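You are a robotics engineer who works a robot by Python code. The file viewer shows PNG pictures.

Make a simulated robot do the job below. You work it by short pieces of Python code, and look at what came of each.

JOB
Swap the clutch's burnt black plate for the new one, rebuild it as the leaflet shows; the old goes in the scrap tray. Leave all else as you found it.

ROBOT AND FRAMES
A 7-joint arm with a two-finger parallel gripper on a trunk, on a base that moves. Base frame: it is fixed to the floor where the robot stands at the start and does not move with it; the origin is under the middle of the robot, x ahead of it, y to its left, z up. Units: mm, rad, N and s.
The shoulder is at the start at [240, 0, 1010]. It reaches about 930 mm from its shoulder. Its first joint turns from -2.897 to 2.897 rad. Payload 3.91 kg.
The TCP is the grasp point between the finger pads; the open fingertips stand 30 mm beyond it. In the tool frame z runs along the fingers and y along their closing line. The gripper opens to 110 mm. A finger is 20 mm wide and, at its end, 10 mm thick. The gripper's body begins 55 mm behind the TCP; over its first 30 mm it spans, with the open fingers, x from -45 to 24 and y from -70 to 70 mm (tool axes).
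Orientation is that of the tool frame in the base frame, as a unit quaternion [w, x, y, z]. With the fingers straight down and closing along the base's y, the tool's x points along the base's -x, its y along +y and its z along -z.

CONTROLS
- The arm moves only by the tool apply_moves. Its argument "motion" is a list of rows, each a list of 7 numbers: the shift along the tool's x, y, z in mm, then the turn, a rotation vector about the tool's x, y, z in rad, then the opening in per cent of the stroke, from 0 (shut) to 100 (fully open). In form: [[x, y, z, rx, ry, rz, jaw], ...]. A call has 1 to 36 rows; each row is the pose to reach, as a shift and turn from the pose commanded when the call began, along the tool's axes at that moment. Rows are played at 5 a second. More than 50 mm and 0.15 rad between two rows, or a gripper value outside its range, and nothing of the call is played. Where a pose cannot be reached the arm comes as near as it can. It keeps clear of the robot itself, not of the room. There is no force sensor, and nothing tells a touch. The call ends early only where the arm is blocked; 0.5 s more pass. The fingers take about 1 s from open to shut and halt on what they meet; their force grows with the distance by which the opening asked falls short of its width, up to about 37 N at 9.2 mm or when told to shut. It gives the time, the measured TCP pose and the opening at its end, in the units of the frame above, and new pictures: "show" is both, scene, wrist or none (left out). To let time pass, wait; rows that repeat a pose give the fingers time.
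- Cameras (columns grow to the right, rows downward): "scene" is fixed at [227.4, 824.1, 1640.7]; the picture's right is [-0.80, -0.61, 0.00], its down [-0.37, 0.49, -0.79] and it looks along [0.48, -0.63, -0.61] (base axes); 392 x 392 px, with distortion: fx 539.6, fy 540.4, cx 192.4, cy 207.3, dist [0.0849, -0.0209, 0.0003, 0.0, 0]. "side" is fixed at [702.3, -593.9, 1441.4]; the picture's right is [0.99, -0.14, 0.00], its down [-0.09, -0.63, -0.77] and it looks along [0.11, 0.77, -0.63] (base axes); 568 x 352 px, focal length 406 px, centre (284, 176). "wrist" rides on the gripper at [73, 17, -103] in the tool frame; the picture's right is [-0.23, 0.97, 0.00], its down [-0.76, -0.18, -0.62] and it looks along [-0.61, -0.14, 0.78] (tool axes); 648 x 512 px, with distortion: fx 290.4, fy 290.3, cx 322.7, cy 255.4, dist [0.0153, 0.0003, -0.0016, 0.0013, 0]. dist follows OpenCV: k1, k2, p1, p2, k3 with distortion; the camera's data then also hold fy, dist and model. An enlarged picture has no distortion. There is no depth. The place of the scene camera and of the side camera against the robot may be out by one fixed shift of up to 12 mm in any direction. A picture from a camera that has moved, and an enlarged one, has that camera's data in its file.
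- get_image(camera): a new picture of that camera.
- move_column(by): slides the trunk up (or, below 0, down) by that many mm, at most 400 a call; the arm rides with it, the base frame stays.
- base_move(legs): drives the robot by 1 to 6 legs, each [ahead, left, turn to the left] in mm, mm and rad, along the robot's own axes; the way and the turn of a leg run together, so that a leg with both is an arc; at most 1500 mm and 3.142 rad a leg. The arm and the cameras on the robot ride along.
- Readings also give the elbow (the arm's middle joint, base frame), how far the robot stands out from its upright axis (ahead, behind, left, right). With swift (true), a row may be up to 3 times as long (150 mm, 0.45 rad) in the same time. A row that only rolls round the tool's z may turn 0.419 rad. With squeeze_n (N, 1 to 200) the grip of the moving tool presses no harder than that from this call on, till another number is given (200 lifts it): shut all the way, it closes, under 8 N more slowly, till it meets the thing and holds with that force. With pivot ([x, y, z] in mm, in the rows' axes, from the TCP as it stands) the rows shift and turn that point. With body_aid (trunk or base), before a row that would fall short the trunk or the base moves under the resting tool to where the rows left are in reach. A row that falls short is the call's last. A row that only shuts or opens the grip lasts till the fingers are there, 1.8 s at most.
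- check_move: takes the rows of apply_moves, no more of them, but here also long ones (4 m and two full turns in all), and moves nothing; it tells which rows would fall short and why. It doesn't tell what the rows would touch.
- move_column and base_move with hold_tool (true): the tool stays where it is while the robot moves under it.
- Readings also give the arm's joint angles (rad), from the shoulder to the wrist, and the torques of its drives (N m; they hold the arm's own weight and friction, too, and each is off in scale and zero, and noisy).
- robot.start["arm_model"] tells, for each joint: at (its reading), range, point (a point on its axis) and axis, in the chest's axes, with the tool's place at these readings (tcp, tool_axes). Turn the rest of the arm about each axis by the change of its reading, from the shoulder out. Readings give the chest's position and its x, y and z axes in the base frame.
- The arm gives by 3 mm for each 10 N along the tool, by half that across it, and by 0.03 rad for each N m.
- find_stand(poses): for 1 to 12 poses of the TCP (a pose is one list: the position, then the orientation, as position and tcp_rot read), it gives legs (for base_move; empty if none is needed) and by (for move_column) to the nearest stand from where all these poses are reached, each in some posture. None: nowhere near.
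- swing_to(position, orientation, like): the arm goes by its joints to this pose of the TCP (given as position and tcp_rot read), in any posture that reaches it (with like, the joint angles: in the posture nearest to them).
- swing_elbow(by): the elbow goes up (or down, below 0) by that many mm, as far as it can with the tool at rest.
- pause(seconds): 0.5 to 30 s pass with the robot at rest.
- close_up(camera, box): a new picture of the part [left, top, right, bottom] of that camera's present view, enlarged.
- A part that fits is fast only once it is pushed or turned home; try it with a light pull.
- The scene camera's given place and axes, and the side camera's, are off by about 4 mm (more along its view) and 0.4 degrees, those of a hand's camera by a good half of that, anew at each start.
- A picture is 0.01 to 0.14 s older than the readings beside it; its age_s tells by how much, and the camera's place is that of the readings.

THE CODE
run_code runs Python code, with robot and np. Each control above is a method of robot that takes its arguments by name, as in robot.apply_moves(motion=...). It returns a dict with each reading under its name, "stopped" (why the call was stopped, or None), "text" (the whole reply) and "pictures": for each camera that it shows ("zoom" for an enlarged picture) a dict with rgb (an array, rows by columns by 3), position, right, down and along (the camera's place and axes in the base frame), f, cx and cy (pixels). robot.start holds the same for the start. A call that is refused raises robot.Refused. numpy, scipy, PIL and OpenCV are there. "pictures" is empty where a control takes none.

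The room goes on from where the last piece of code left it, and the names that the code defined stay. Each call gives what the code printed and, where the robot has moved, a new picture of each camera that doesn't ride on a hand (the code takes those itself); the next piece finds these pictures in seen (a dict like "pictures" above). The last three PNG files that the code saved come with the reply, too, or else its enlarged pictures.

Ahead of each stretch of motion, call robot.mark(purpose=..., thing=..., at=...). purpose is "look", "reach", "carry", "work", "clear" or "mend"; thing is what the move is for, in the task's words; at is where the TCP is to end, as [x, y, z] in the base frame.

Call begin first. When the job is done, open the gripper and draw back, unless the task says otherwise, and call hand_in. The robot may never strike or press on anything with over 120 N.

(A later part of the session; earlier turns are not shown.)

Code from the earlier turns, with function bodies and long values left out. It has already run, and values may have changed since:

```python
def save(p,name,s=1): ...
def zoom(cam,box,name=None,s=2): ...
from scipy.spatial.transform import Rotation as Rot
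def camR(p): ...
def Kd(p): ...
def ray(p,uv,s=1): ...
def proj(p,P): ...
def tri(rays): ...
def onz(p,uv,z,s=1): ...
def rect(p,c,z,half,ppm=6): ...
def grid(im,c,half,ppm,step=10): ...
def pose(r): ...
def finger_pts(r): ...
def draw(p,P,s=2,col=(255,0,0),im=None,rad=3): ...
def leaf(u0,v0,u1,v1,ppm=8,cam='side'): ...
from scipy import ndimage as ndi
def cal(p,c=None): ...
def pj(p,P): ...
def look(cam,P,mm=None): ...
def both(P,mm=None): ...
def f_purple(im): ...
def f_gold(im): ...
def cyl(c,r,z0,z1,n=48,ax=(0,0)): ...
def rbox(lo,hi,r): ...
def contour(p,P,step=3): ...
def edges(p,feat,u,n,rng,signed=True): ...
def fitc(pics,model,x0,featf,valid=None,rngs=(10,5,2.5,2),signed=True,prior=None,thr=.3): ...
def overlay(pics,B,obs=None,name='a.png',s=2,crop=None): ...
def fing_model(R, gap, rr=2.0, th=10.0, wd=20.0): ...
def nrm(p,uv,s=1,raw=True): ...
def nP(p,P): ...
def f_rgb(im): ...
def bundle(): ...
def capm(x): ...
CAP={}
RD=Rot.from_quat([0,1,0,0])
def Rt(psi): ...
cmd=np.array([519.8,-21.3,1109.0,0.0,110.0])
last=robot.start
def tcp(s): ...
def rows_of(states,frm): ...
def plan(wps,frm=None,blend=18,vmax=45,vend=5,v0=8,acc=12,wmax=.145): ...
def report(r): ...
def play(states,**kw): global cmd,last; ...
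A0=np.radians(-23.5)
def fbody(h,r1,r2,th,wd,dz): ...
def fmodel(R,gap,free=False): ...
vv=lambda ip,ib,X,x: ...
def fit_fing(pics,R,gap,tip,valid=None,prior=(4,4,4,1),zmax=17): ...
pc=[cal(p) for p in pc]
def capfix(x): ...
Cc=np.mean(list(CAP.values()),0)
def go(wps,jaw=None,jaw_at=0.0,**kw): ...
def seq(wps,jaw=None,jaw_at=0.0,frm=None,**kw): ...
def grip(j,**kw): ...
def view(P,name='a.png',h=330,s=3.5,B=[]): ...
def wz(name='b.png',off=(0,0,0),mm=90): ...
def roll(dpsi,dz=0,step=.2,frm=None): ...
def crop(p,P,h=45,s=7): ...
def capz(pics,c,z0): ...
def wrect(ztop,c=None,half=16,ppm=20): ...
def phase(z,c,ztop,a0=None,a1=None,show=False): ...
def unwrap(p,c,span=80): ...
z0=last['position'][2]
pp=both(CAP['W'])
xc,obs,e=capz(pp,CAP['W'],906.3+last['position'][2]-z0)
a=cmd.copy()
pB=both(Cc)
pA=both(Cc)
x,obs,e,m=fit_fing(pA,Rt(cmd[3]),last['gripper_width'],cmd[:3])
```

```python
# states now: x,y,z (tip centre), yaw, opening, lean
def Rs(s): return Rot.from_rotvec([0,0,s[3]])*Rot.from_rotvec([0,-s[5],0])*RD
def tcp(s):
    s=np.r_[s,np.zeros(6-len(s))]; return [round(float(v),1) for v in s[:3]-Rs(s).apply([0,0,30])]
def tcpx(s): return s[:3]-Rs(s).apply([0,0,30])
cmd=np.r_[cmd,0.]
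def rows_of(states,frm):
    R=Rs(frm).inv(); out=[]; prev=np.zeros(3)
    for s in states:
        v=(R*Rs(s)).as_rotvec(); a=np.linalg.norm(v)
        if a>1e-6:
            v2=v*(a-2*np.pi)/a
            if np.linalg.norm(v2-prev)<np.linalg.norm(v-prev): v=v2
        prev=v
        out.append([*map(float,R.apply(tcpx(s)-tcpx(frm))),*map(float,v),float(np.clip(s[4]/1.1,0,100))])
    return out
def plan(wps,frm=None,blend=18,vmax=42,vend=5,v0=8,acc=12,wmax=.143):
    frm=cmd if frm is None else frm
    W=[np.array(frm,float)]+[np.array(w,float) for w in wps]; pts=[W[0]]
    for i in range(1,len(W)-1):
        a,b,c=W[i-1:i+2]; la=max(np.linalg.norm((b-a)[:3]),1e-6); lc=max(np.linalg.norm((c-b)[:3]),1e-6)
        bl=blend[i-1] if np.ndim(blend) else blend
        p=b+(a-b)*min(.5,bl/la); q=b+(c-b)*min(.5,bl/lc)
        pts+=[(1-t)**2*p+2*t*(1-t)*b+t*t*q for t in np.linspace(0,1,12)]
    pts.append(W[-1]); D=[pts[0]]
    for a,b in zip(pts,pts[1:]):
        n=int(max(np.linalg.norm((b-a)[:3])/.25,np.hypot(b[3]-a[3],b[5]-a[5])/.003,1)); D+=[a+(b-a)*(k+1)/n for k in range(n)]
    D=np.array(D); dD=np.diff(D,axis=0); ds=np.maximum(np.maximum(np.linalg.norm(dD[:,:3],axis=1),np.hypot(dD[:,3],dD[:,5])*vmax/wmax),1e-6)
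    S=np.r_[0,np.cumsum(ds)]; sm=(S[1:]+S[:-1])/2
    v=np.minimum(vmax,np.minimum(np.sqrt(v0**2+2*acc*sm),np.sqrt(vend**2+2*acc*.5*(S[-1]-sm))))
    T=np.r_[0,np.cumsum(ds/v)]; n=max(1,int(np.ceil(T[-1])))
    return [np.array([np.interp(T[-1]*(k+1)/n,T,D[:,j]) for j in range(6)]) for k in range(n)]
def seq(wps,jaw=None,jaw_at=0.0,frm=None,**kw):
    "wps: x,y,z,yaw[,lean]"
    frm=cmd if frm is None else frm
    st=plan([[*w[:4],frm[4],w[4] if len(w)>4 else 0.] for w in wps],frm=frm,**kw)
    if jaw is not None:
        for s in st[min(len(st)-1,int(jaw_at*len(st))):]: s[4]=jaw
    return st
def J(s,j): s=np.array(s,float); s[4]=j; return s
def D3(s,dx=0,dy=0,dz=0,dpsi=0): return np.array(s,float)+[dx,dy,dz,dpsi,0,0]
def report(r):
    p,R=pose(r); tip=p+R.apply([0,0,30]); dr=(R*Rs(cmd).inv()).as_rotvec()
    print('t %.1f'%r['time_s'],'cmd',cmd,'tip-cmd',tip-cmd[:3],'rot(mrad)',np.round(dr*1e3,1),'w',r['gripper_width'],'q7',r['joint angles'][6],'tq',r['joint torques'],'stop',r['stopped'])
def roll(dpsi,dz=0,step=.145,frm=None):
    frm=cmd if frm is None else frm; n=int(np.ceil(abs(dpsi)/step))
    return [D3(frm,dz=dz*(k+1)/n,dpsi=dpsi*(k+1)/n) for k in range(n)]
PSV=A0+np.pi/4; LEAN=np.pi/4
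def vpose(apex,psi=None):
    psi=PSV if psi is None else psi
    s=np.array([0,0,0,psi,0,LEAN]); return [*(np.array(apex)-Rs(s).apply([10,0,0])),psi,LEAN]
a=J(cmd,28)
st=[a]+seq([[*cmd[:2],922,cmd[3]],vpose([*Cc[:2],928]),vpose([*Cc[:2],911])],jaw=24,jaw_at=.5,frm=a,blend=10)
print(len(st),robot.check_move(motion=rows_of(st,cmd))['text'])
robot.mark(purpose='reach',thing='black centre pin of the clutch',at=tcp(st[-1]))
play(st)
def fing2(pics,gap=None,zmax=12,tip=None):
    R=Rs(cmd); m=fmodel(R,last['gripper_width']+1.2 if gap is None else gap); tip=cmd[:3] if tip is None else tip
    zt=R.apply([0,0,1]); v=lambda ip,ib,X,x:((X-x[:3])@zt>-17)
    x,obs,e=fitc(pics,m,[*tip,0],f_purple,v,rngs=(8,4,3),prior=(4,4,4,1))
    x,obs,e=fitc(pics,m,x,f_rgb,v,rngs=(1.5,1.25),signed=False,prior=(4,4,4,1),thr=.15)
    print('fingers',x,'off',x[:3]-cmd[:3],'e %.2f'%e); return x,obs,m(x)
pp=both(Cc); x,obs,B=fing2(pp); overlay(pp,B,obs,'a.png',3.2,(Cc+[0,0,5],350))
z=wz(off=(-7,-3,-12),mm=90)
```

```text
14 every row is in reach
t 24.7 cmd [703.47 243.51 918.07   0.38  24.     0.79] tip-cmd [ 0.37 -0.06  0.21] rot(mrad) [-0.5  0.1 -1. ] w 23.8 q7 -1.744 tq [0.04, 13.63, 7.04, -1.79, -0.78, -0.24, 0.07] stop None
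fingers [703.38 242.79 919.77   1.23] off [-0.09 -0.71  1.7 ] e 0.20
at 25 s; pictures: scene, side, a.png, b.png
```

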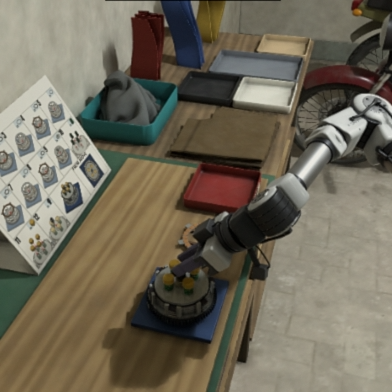

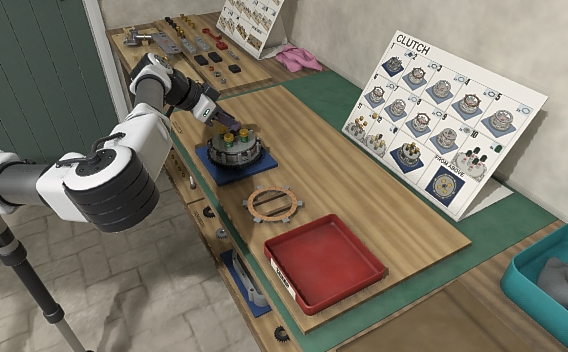

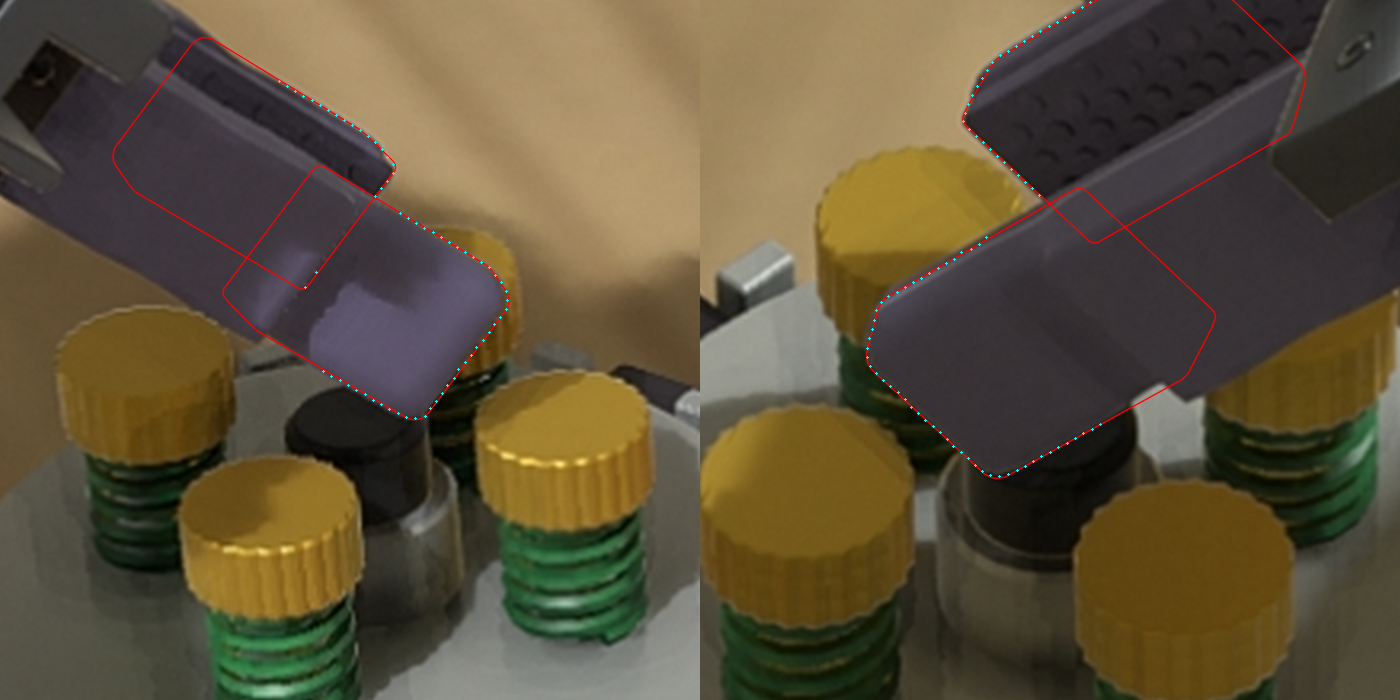

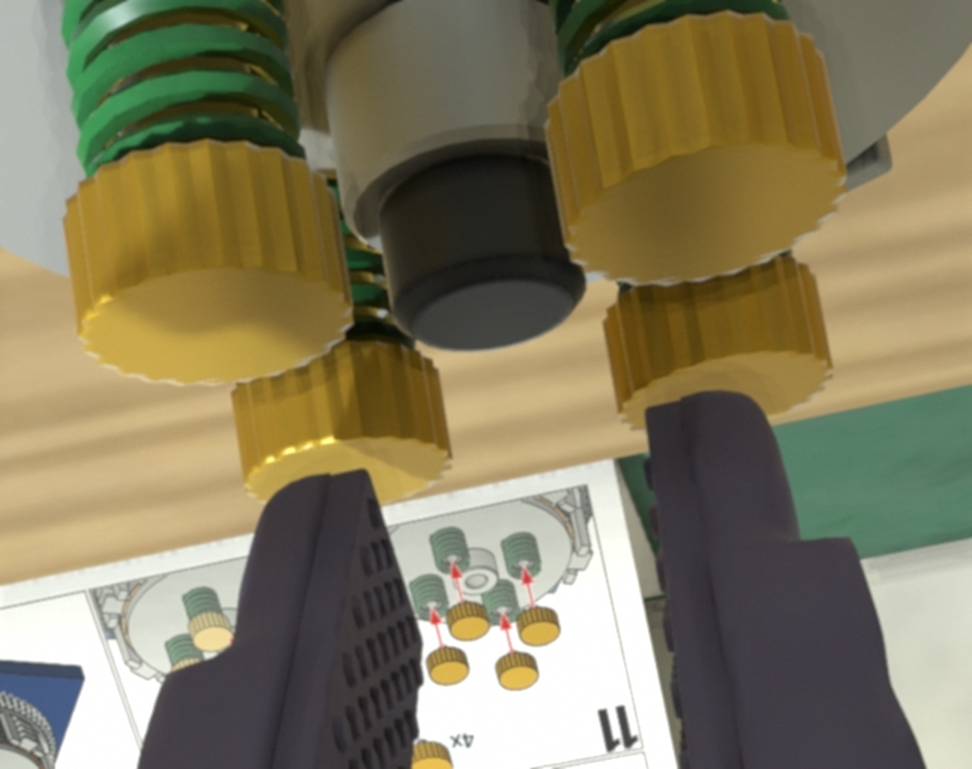

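```python
t=vpose([Cc[0]+.05,Cc[1]+.5,895.2])
robot.mark(purpose='reach',thing='black centre pin',at=tcp([*t[:4],0,t[4]]))
st=seq([t],vend=3,v0=5,acc=4)
play(st+[J(st[-1],0)])
pp=both(Cc); x,obs,B=fing2(pp); overlay(pp,B,None,'a.png',3.5,(Cc+[0,0,0],350))
print('apex',x[:3]+Rs(cmd).apply([10,0,0]))
z=wz(off=(-7,-3,-7),mm=60)
```

```text
t 26.3 cmd [703.52 244.01 902.27   0.38   0.     0.79] tip-cmd [-2.08  1.14  2.11] rot(mrad) [ 1.1 -4.1 -2.8] w 16.1 q7 -1.717 tq [-0.83, 13.89, 5.79, -1.23, -0.27, -0.24, 0.08] stop None
fingers [703.08 244.12 904.24   0.71] off [-0.44  0.11  1.97] e 0.22
apex [696.51 241.53 897.17]
at 26 s; pictures: scene, side, a.png, b.png
```

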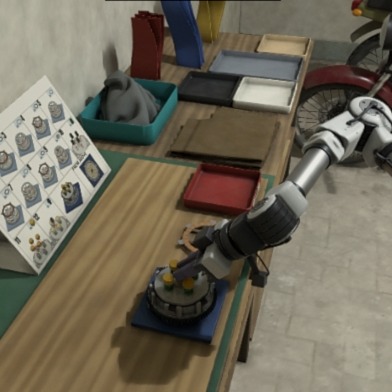

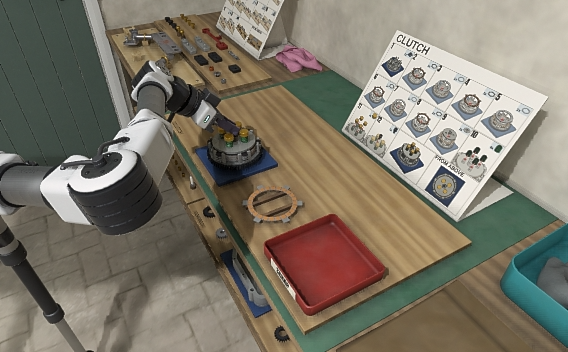

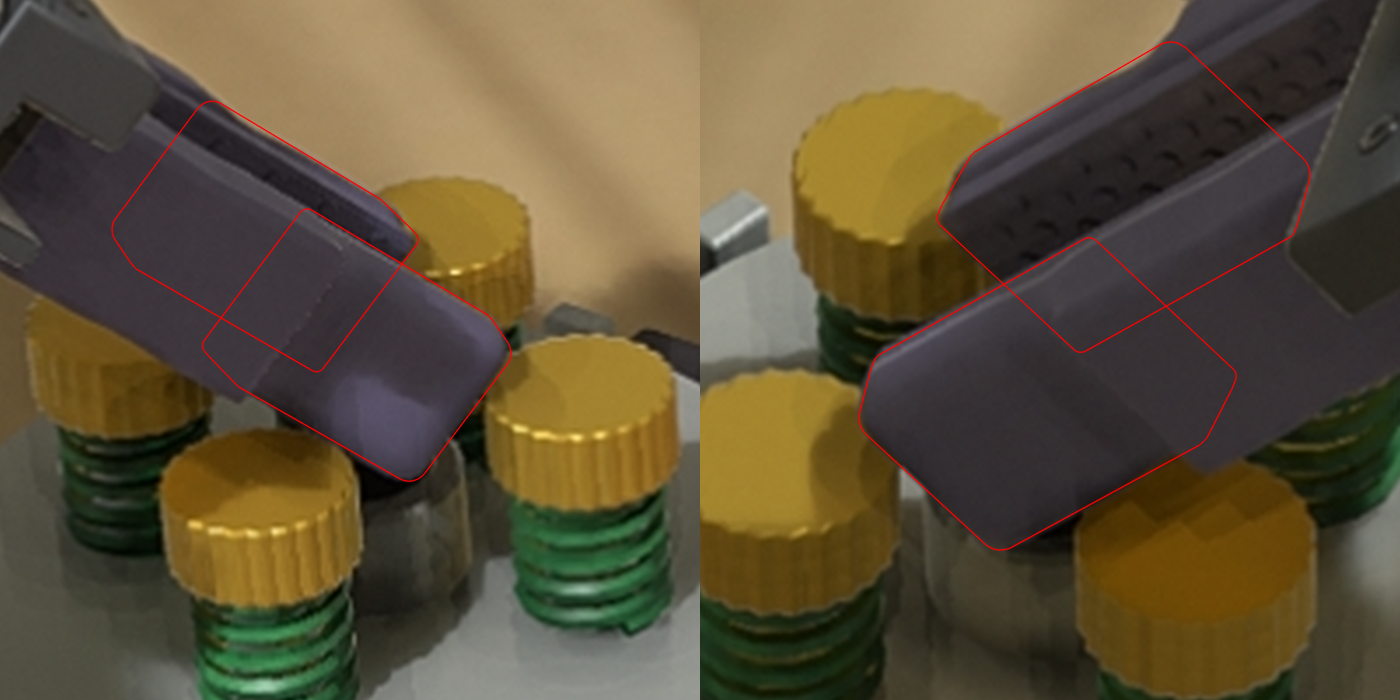

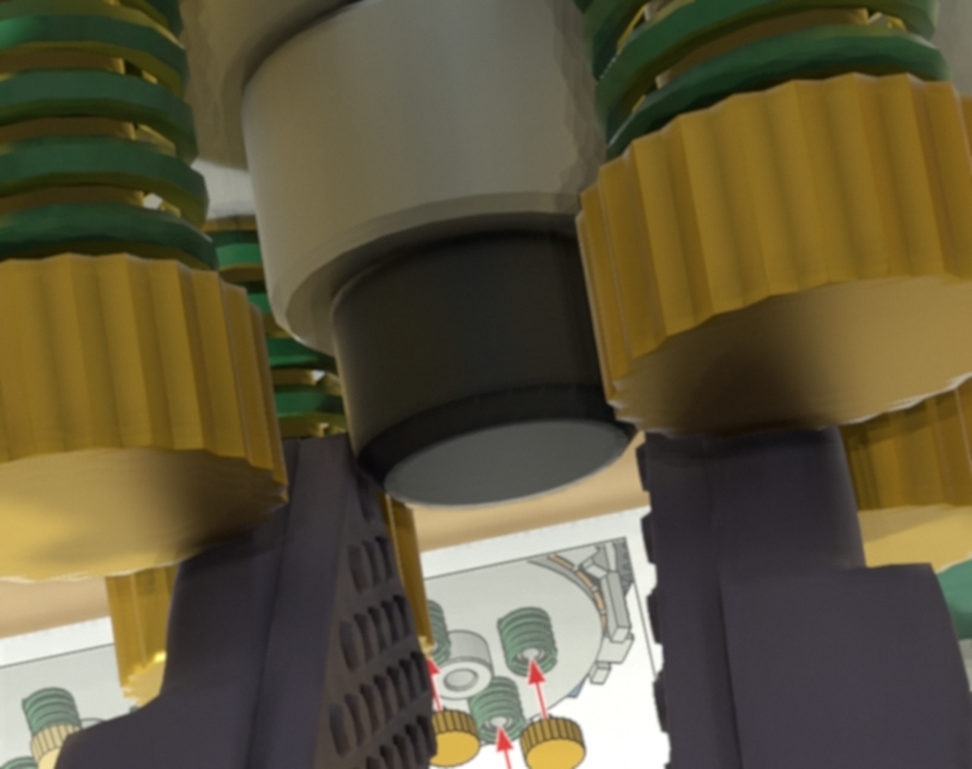

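```python
robot.mark(purpose='work',thing='pull the black centre pin out',at=tcp(D3(cmd,dz=5)))
z0=last['position'][2]
play([D3(cmd,dz=d) for d in (1.2,2.5,3.8,5)]); print(last['position'][2]-z0)
pp=both(Cc); x,obs,B=fing2(pp); overlay(pp,B,None,'a.png',3.5,(Cc+[0,0,0],350))
print('apex',x[:3]+Rs(cmd).apply([10,0,0]))
z=wz(off=(-7,-3,-10),mm=60)
```

```text
t 27.6 cmd [703.52 244.01 907.27   0.38   0.     0.79] tip-cmd [-2.1   0.68  0.46] rot(mrad) [-1.1 -2.7 -3.4] w 16.0 q7 -1.724 tq [-0.01, 14.71, 7.13, -1.66, -0.66, -0.12, 0.01] stop None
3.3999999999999773
fingers [703.08 243.87 907.54   0.84] off [-0.44 -0.14  0.27] e 0.24
apex [696.51 241.28 900.47]
at 28 s; pictures: scene, side, a.png, b.png
```

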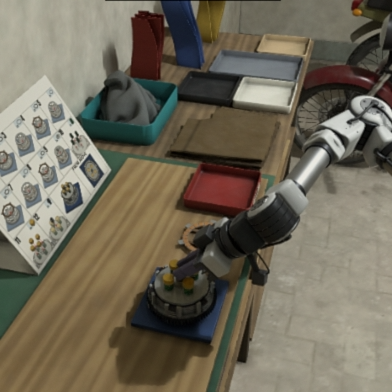

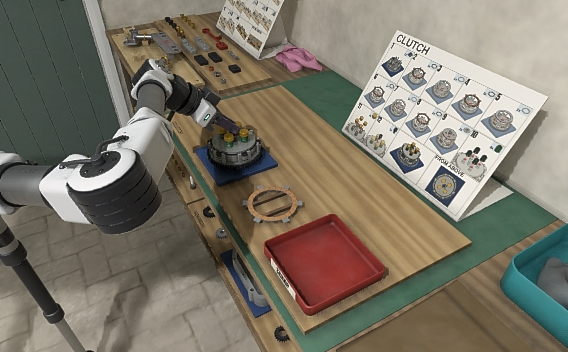

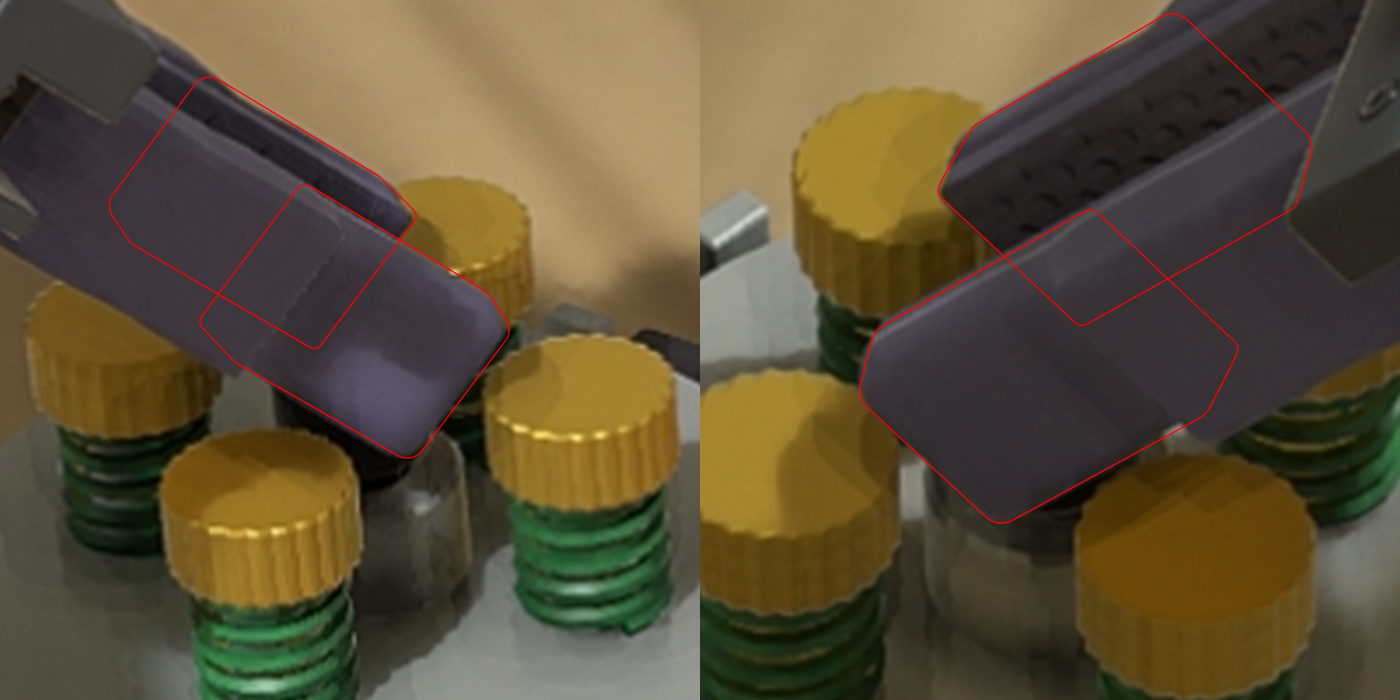

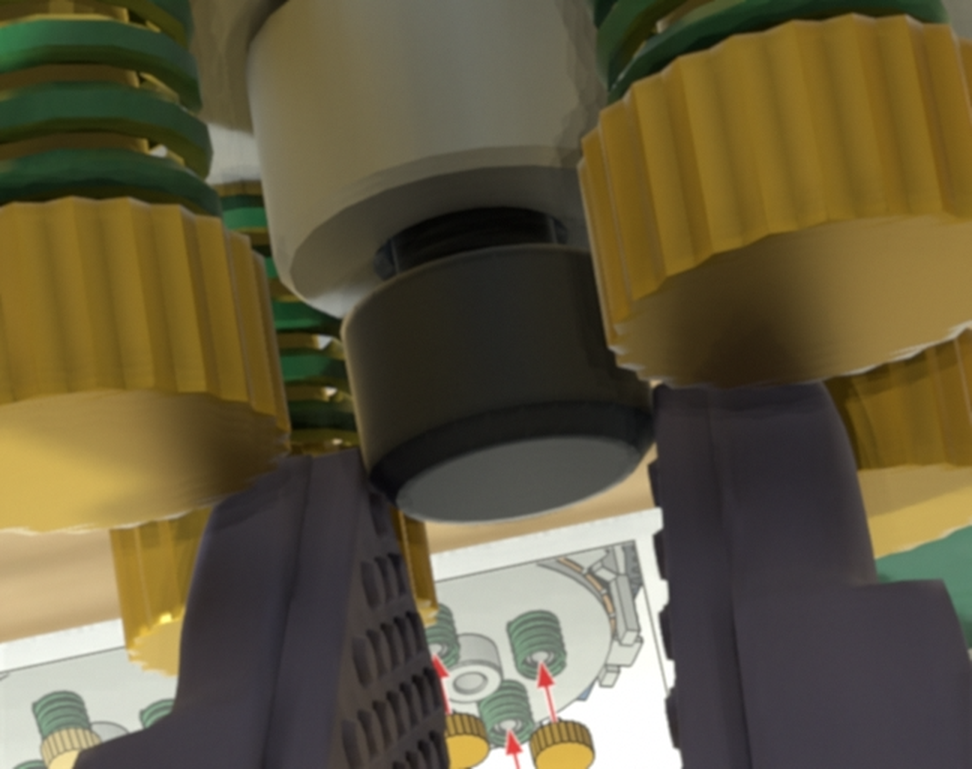

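```python
U=np.array([np.sin(-A0)*1.0,-np.cos(A0)]); V=np.array([np.cos(A0+np.pi/4*0+np.radians(47)*0),0])
# board axes: V towards the leaflet, U towards the tray
V=np.array([np.cos(PSV),np.sin(PSV)]); U=np.array([V[1],-V[0]])
def uv(u,v): return Cc[:2]+u*U+v*V
PINP=uv(195,105); print(PINP)
ap=cmd[:3]+Rs(cmd).apply([10,0,0])
st=seq([vpose([*ap[:2],955]),vpose([*PINP,935]),vpose([*PINP,850])],blend=[20,45],vmax=36,v0=6,acc=8)
print(len(st),robot.check_move(motion=rows_of(st,cmd))['text'])
robot.mark(purpose='carry',thing='black centre pin, to a free spot on the board',at=tcp(st[-1]))
play(st)
pp=both(np.r_[PINP,835]); x,obs,B=fing2(pp); ap=x[:3]+Rs(cmd).apply([10,0,0]); print('apex',ap)
def pinm(x): return [cyl(x[:3],9,-10,-1.5,ax=x[3:5]),cyl(x[:3],x[6],-x[5],-10,ax=x[3:5])]
overlay(pp,B+pinm(np.r_[ap+[0,0,3.1],0,0,24,5]),None,'a.png',4,(np.r_[PINP,838],350))
z=wz(off=(-7,-3,-20),mm=70)
```

```text
[866.06  97.97]
15 every row is in reach
t 30.9 cmd [872.64 100.56 857.07   0.38   0.     0.79] tip-cmd [-0.93  0.68 -0.63] rot(mrad) [ 0.8 -2.3 -2.6] w 16.1 q7 -2.323 tq [-0.38, 17.31, 8.84, -0.06, -0.42, -0.61, 0.03] stop None
fingers [872.08 100.75 858.49   0.57] off [-0.56  0.19  1.42] e 0.23
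apex [865.5   98.16 851.42]
at 31 s; pictures: scene, side, a.png, b.png
```

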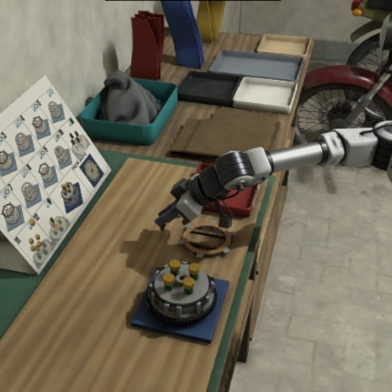

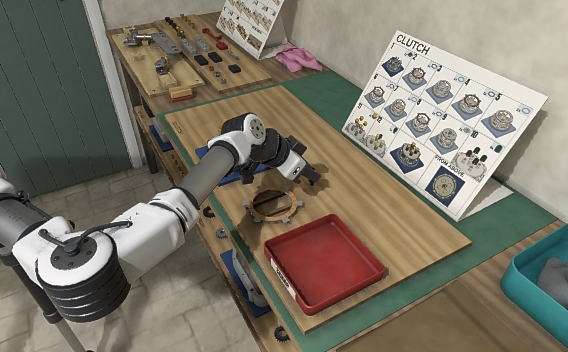

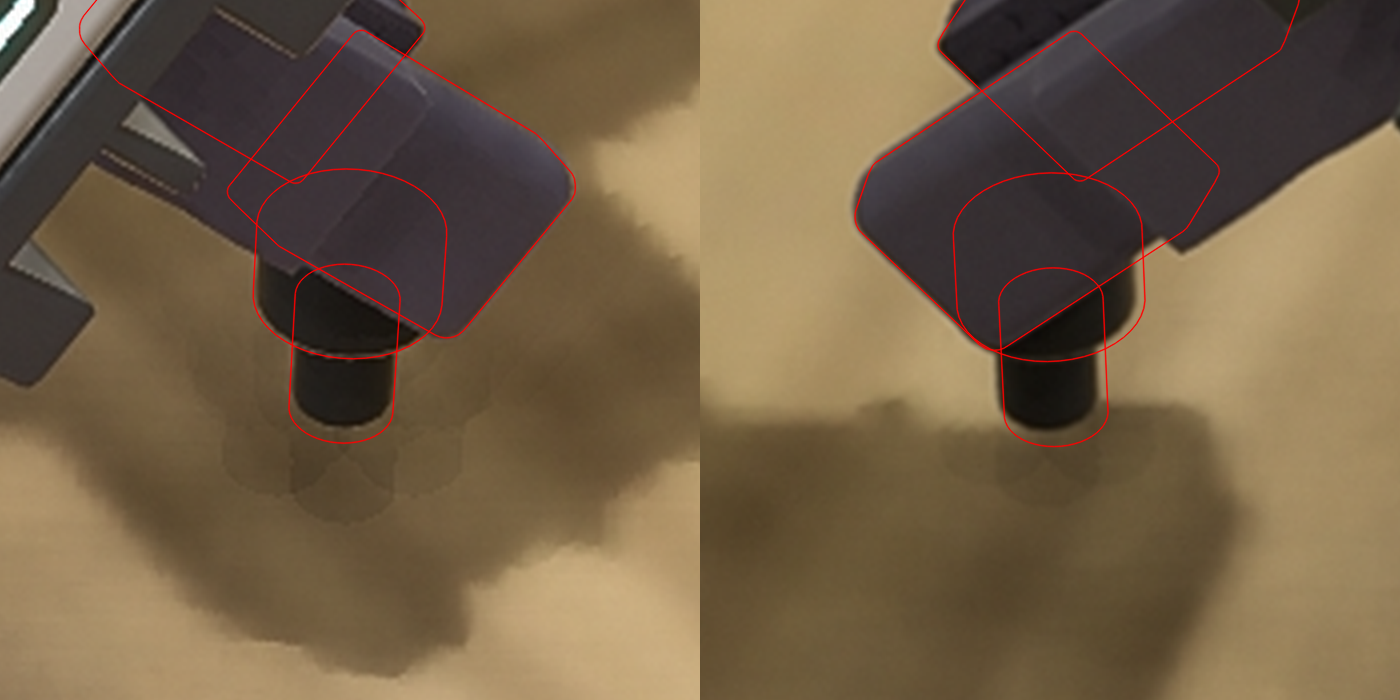

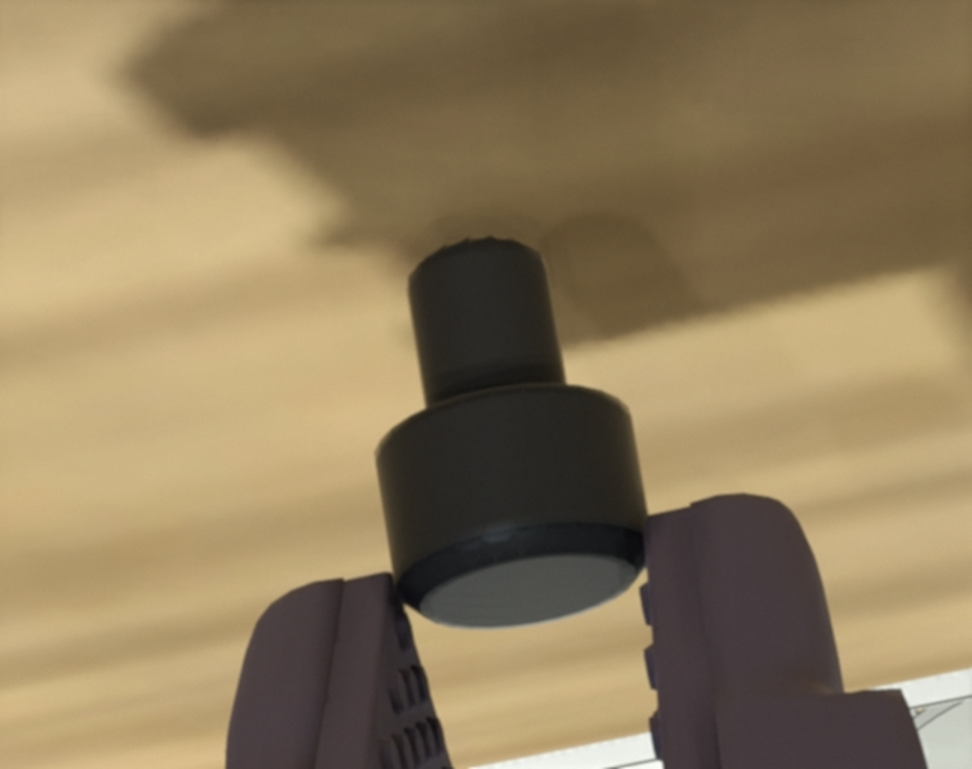

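```python
def sweep(c,zs,half=22):
    pq=both(np.r_[c,815]); out=[]
    for z in zs:
        a,b=[ndi.gaussian_filter(rect(p,c,z,half,2).astype(float).mean(2),1.2) for p in pq]
        a=a-ndi.gaussian_filter(a,5); b=b-ndi.gaussian_filter(b,5); out.append((a*b).sum()/np.sqrt((a*a).sum()*(b*b).sum()))
    i=np.argmax(out); return round(zs[i],1),round(out[i],2)
for u,v in [(195,160),(130,140),(60,140),(0,140),(-80,150),(260,150),(-150,60)]: print(u,v,sweep(uv(u,v),np.arange(810,821,.2)))
x,obs,e=fitc(pp,lambda x:[cyl(x[:3],x[3],0,13)],[*ap[:2],831.5,4.8],f_rgb,lambda ip,ib,X,x:X[:,2]<x[2]+6,rngs=(4,2,1.5),signed=False); print(x,e)
```

```text
195 160 (np.float64(815.4), np.float64(0.95))
130 140 (np.float64(820.6), np.float64(0.1))
60 140 (np.float64(818.8), np.float64(0.14))
0 140 (np.float64(810.6), np.float64(0.1))
-80 150 (np.float64(820.8), np.float64(-0.02))
260 150 (np.float64(818.6), np.float64(0.35))
-150 60 (np.float64(814.4), np.float64(0.12))
[865.81  98.7  832.52   4.79] 0.23998132887839754
at 31 s; pictures: 150_zoom.png, 151_zoom.png, 152_zoom.png
```

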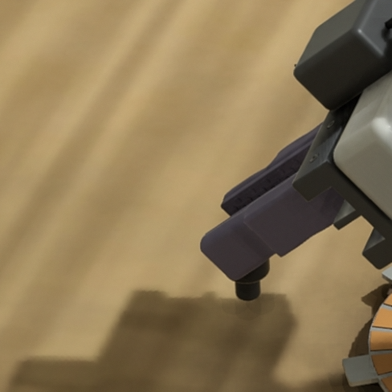

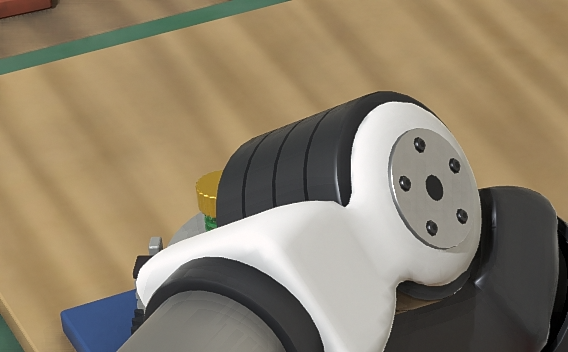

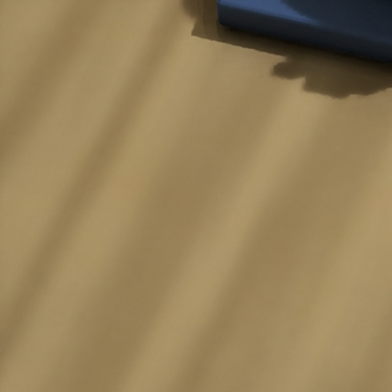

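```python
ZB=815.4
t=D3(cmd,dz=-17.2); robot.mark(purpose='carry',thing='black centre pin, set down on the board',at=tcp(t))
play(seq([[*t[:4],t[5]]],vend=2,v0=5,acc=4))
pp=both(np.r_[PINP,825]); x,obs,B=fing2(pp)
xb,obs,e=fitc(pp,lambda x:[cyl(x[:3],4.8,0,13)],[865.8,98.7,816],f_rgb,lambda ip,ib,X,x:X[:,2]<x[2]+6,rngs=(4,2,1.5),signed=False); print(xb,e)
overlay(pp,[],obs,'a.png',4,(np.r_[PINP,825],250))
z=wz(off=(-7,-3,-20),mm=70)
```

```text
t 31.9 cmd [872.64 100.56 839.87   0.38   0.     0.79] tip-cmd [0.48 0.38 1.01] rot(mrad) [ 1.4 -4.1  1.6] w 16.1 q7 -2.309 tq [0.29, 16.18, 6.54, -0.29, -0.48, -0.23, -0.08] stop None
fingers [871.94 101.96 842.81   0.52] off [-0.69  1.4   2.94] e 0.20
[865.62  99.6  816.6 ] 0.28958052903908227
at 32 s; pictures: scene, side, a.png, b.png
```

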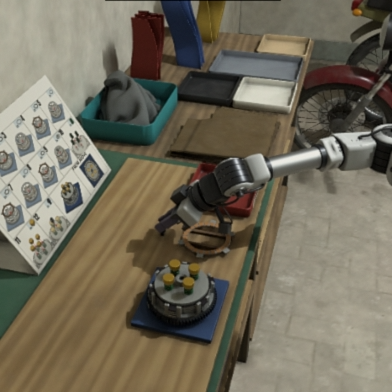

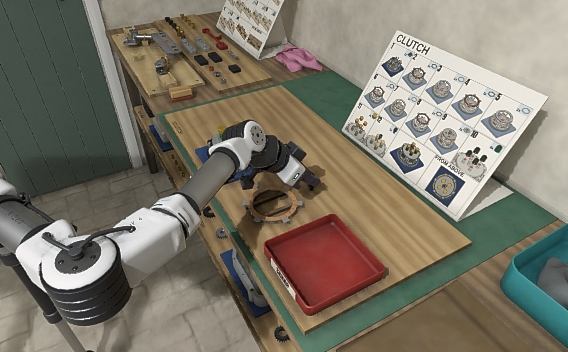

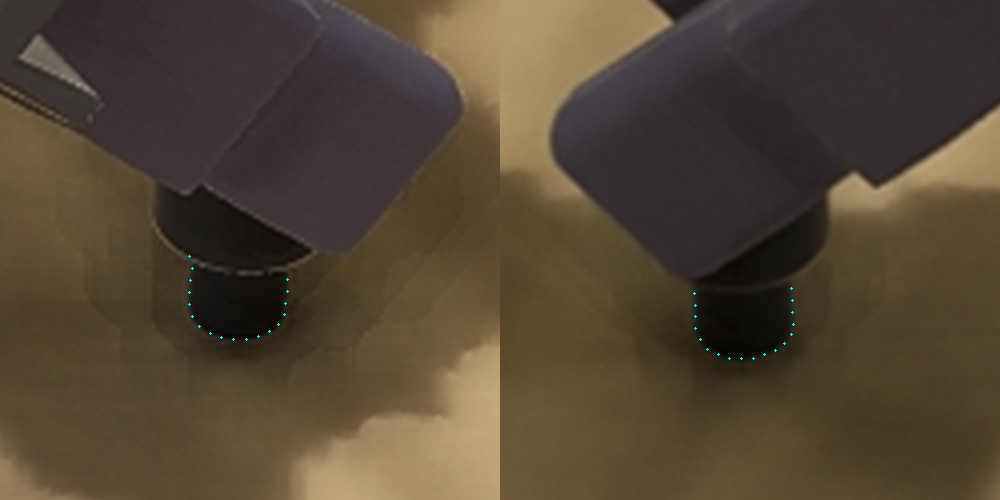

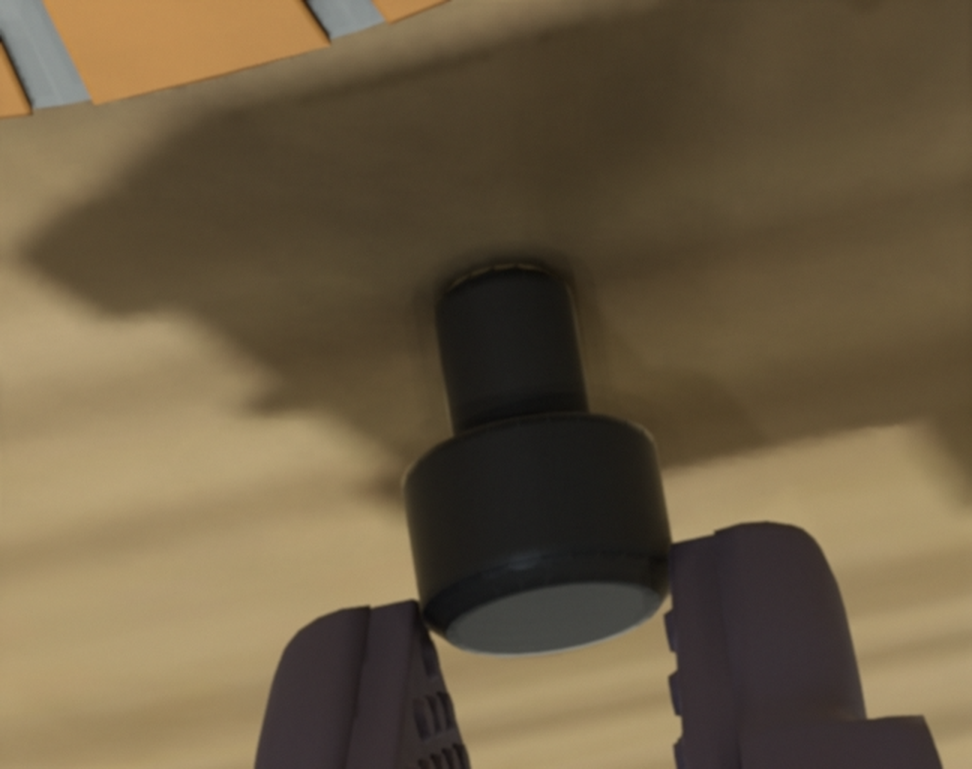

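```python
robot.mark(purpose='clear',thing='black centre pin',at=tcp(D3(cmd,dz=30)))
a=D3(cmd,dz=.6)
play([a,J(a,28)])
pp=both(np.r_[PINP,828]); overlay(pp,[],None,'b.png',4,(np.r_[PINP,828],250))
xb,obs,e=fitc(pp,lambda x:[cyl(x[:3],4.8,0,13)],[865.6,99.6,816],f_rgb,lambda ip,ib,X,x:X[:,2]<x[2]+6,rngs=(4,2,1.5),signed=False); print(xb,e)
t=[CAP['W'][0]-.3,CAP['W'][1],896.3,A0]
st=seq([[*cmd[:2],900,cmd[3],LEAN*.9],[*uv(130,70),950,.15,LEAN*.55],[*t[:2],940,A0],t],jaw=32,jaw_at=.3,blend=[20,50,18],vend=4)
robot.mark(purpose='reach',thing='first gold spring screw',at=tcp(t))
play(st+[J(st[-1],0)])
pp=both(Cc); x,obs,B=fing2(pp); overlay(pp,B,None,'a.png',3.5,(Cc+[0,0,0],350))
```

```text
t 32.8 cmd [872.64 100.56 840.47   0.38  28.     0.79] tip-cmd [-1.39  0.19  0.01] rot(mrad) [-0.5  0.1 -1. ] w 28.2 q7 -2.309 tq [-0.71, 17.54, 8.62, -0.01, -0.36, -0.49, 0.01] stop None
[865.77  99.46 816.38] 0.2690613876552085
t 36.9 cmd [671.07 251.98 896.3   -0.41   0.     0.  ] tip-cmd [ 0.56  0.06 -1.  ] rot(mrad) [ 1.1 -4.3 -5. ] w 20.1 q7 -1.326 tq [-0.15, 17.24, 7.13, -1.48, 0.06, 0.34, -0.02] stop None
fingers [671.62 251.74 896.43   0.53] off [ 0.55 -0.24  0.13] e 0.18
at 37 s; pictures: scene, side, b.png, a.png
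```

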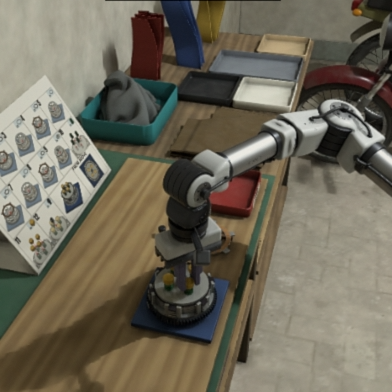

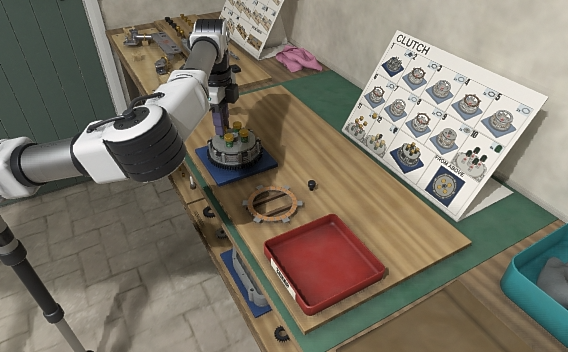

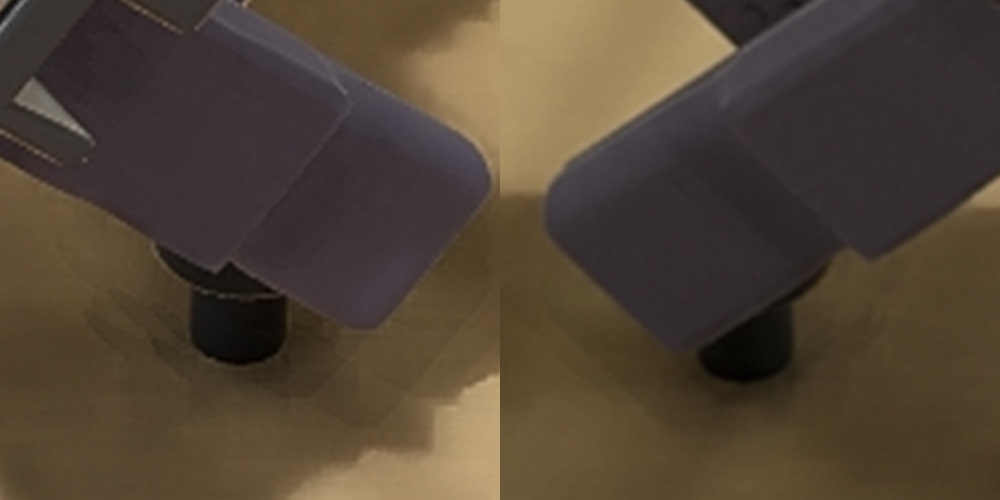

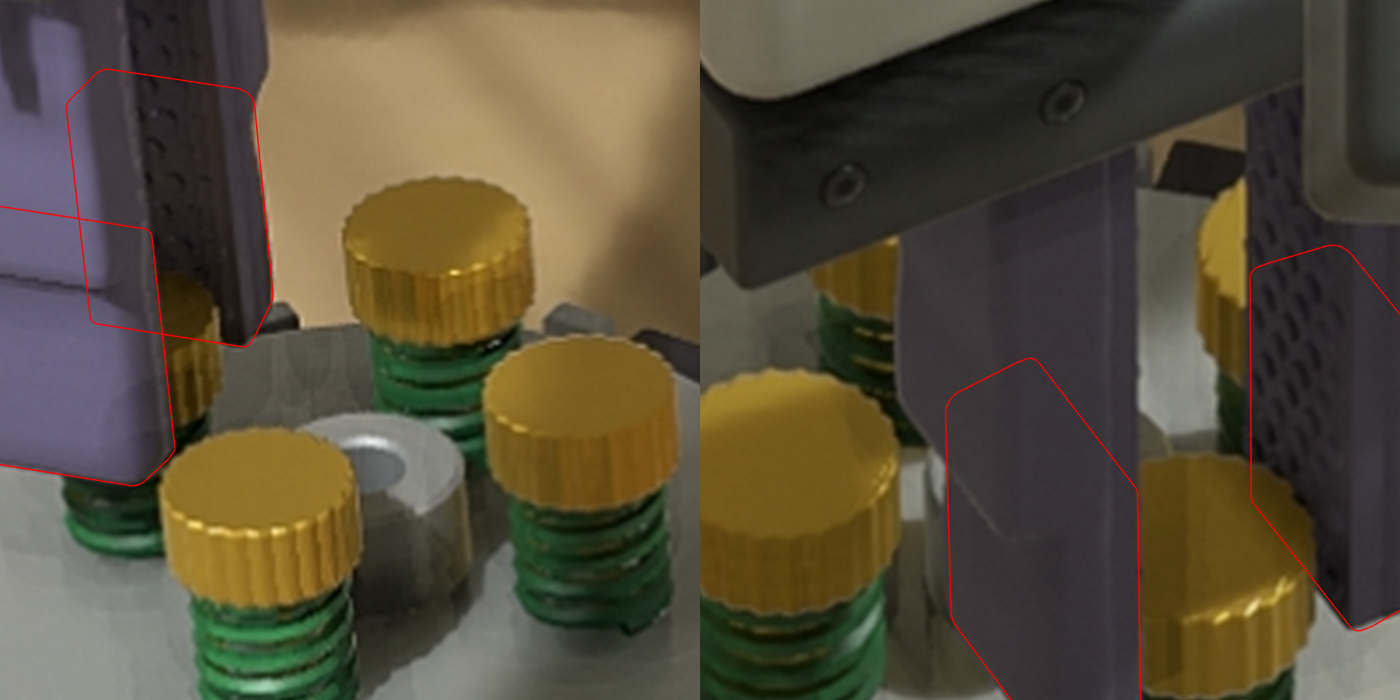

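```python
z0=last['position'][2]
robot.mark(purpose='work',thing='pull the first gold spring screw out',at=tcp(D3(cmd,dz=6.5)))
for d in (4,2.5):
    play([D3(cmd,dz=d/2),D3(cmd,dz=d)]); print(last['position'][2]-z0)
    if last['position'][2]-z0>1.8: break
pp=both(CAP['W']); x,obs,B=fing2(pp)
overlay(pp,capfix(CAP['W']),None,'a.png',3,(CAP['W'],330))
z=wz(mm=70)
```

```text
t 37.5 cmd [671.07 251.98 900.3   -0.41   0.     0.  ] tip-cmd [ 0.56  0.06 -4.9 ] rot(mrad) [ 1.1 -4.3 -5. ] w 20.1 q7 -1.326 tq [0.25, 20.63, 10.13, -1.95, 0.36, 0.68, 0.06] stop None
0.10000000000002274
t 38.1 cmd [671.07 251.98 902.8   -0.41   0.     0.  ] tip-cmd [ 0.56  0.06 -7.4 ] rot(mrad) [ 1.1 -4.3 -2.7] w 20.1 q7 -1.326 tq [0.46, 22.02, 12.67, -2.96, 0.4, 1.0, -0.01] stop None
0.10000000000002274
fingers [671.57 251.74 902.7    0.11] off [ 0.5  -0.24 -0.1 ] e 0.21
at 38 s; pictures: scene, side, a.png, b.png
```

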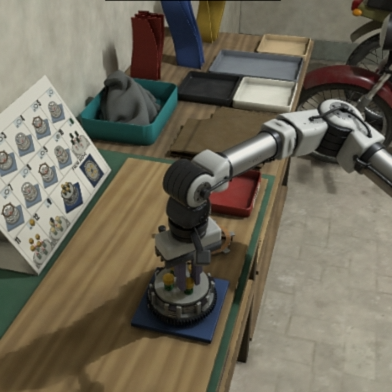

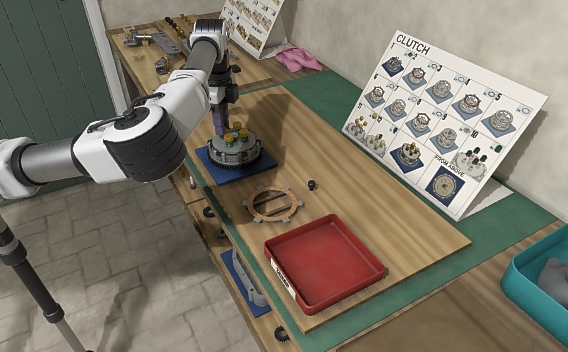

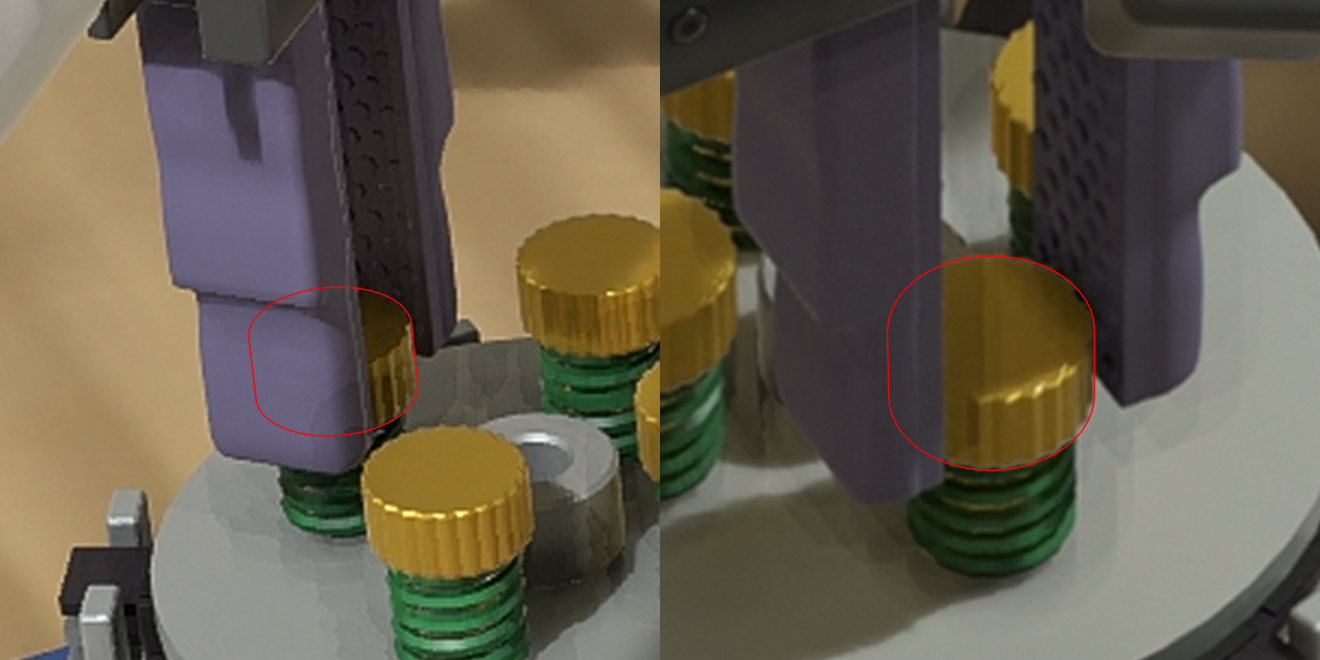

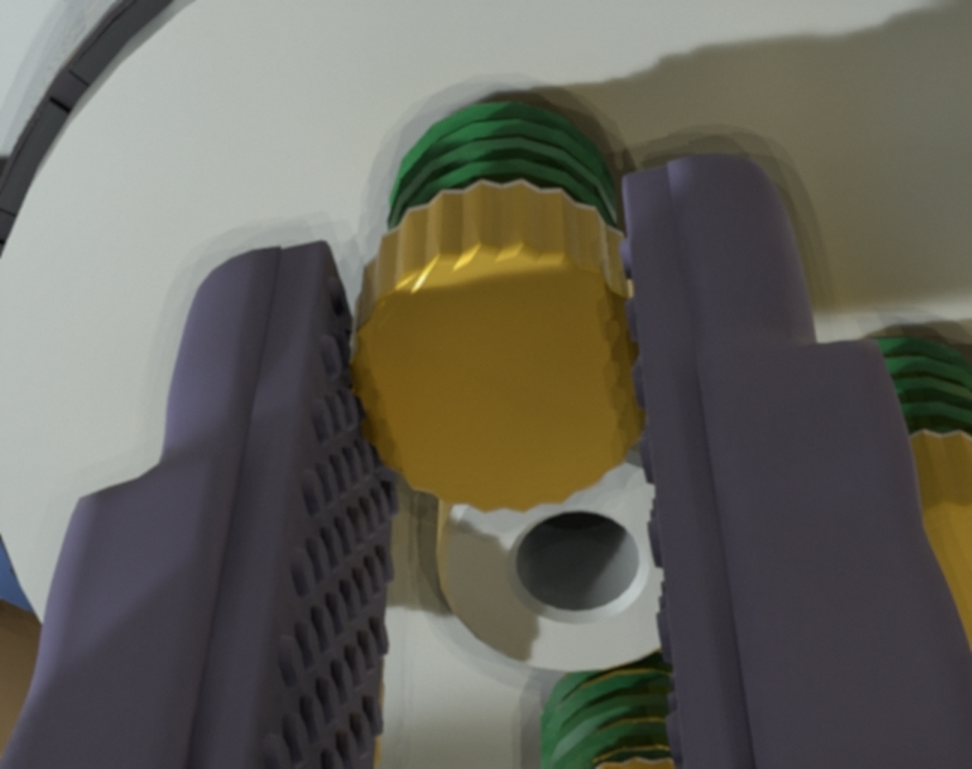

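```python
pA=both(Cc)
a=cmd.copy(); a[2]=896.8
robot.mark(purpose='work',thing='loosen the first gold spring screw',at=tcp(a))
play([(cmd+a)/2,a]+roll(.393,0,.1,a))
pB=both(Cc)
save(np.vstack([unwrap(pc[1],CAP['W']),unwrap(pA[1],CAP['W']),unwrap(pB[1],CAP['W'])]),'a.png',1.3)
z=wz(mm=70)
```

```text
t 39.7 cmd [671.07 251.98 896.8   -0.02   0.     0.  ] tip-cmd [ 0.07  0.22 -1.1 ] rot(mrad) [ 0.   2.  -6.8] w 20.4 q7 -1.712 tq [0.07, 18.43, 8.58, -0.7, 0.17, 0.63, -0.14] stop None
at 40 s; pictures: scene, side, a.png, b.png
```

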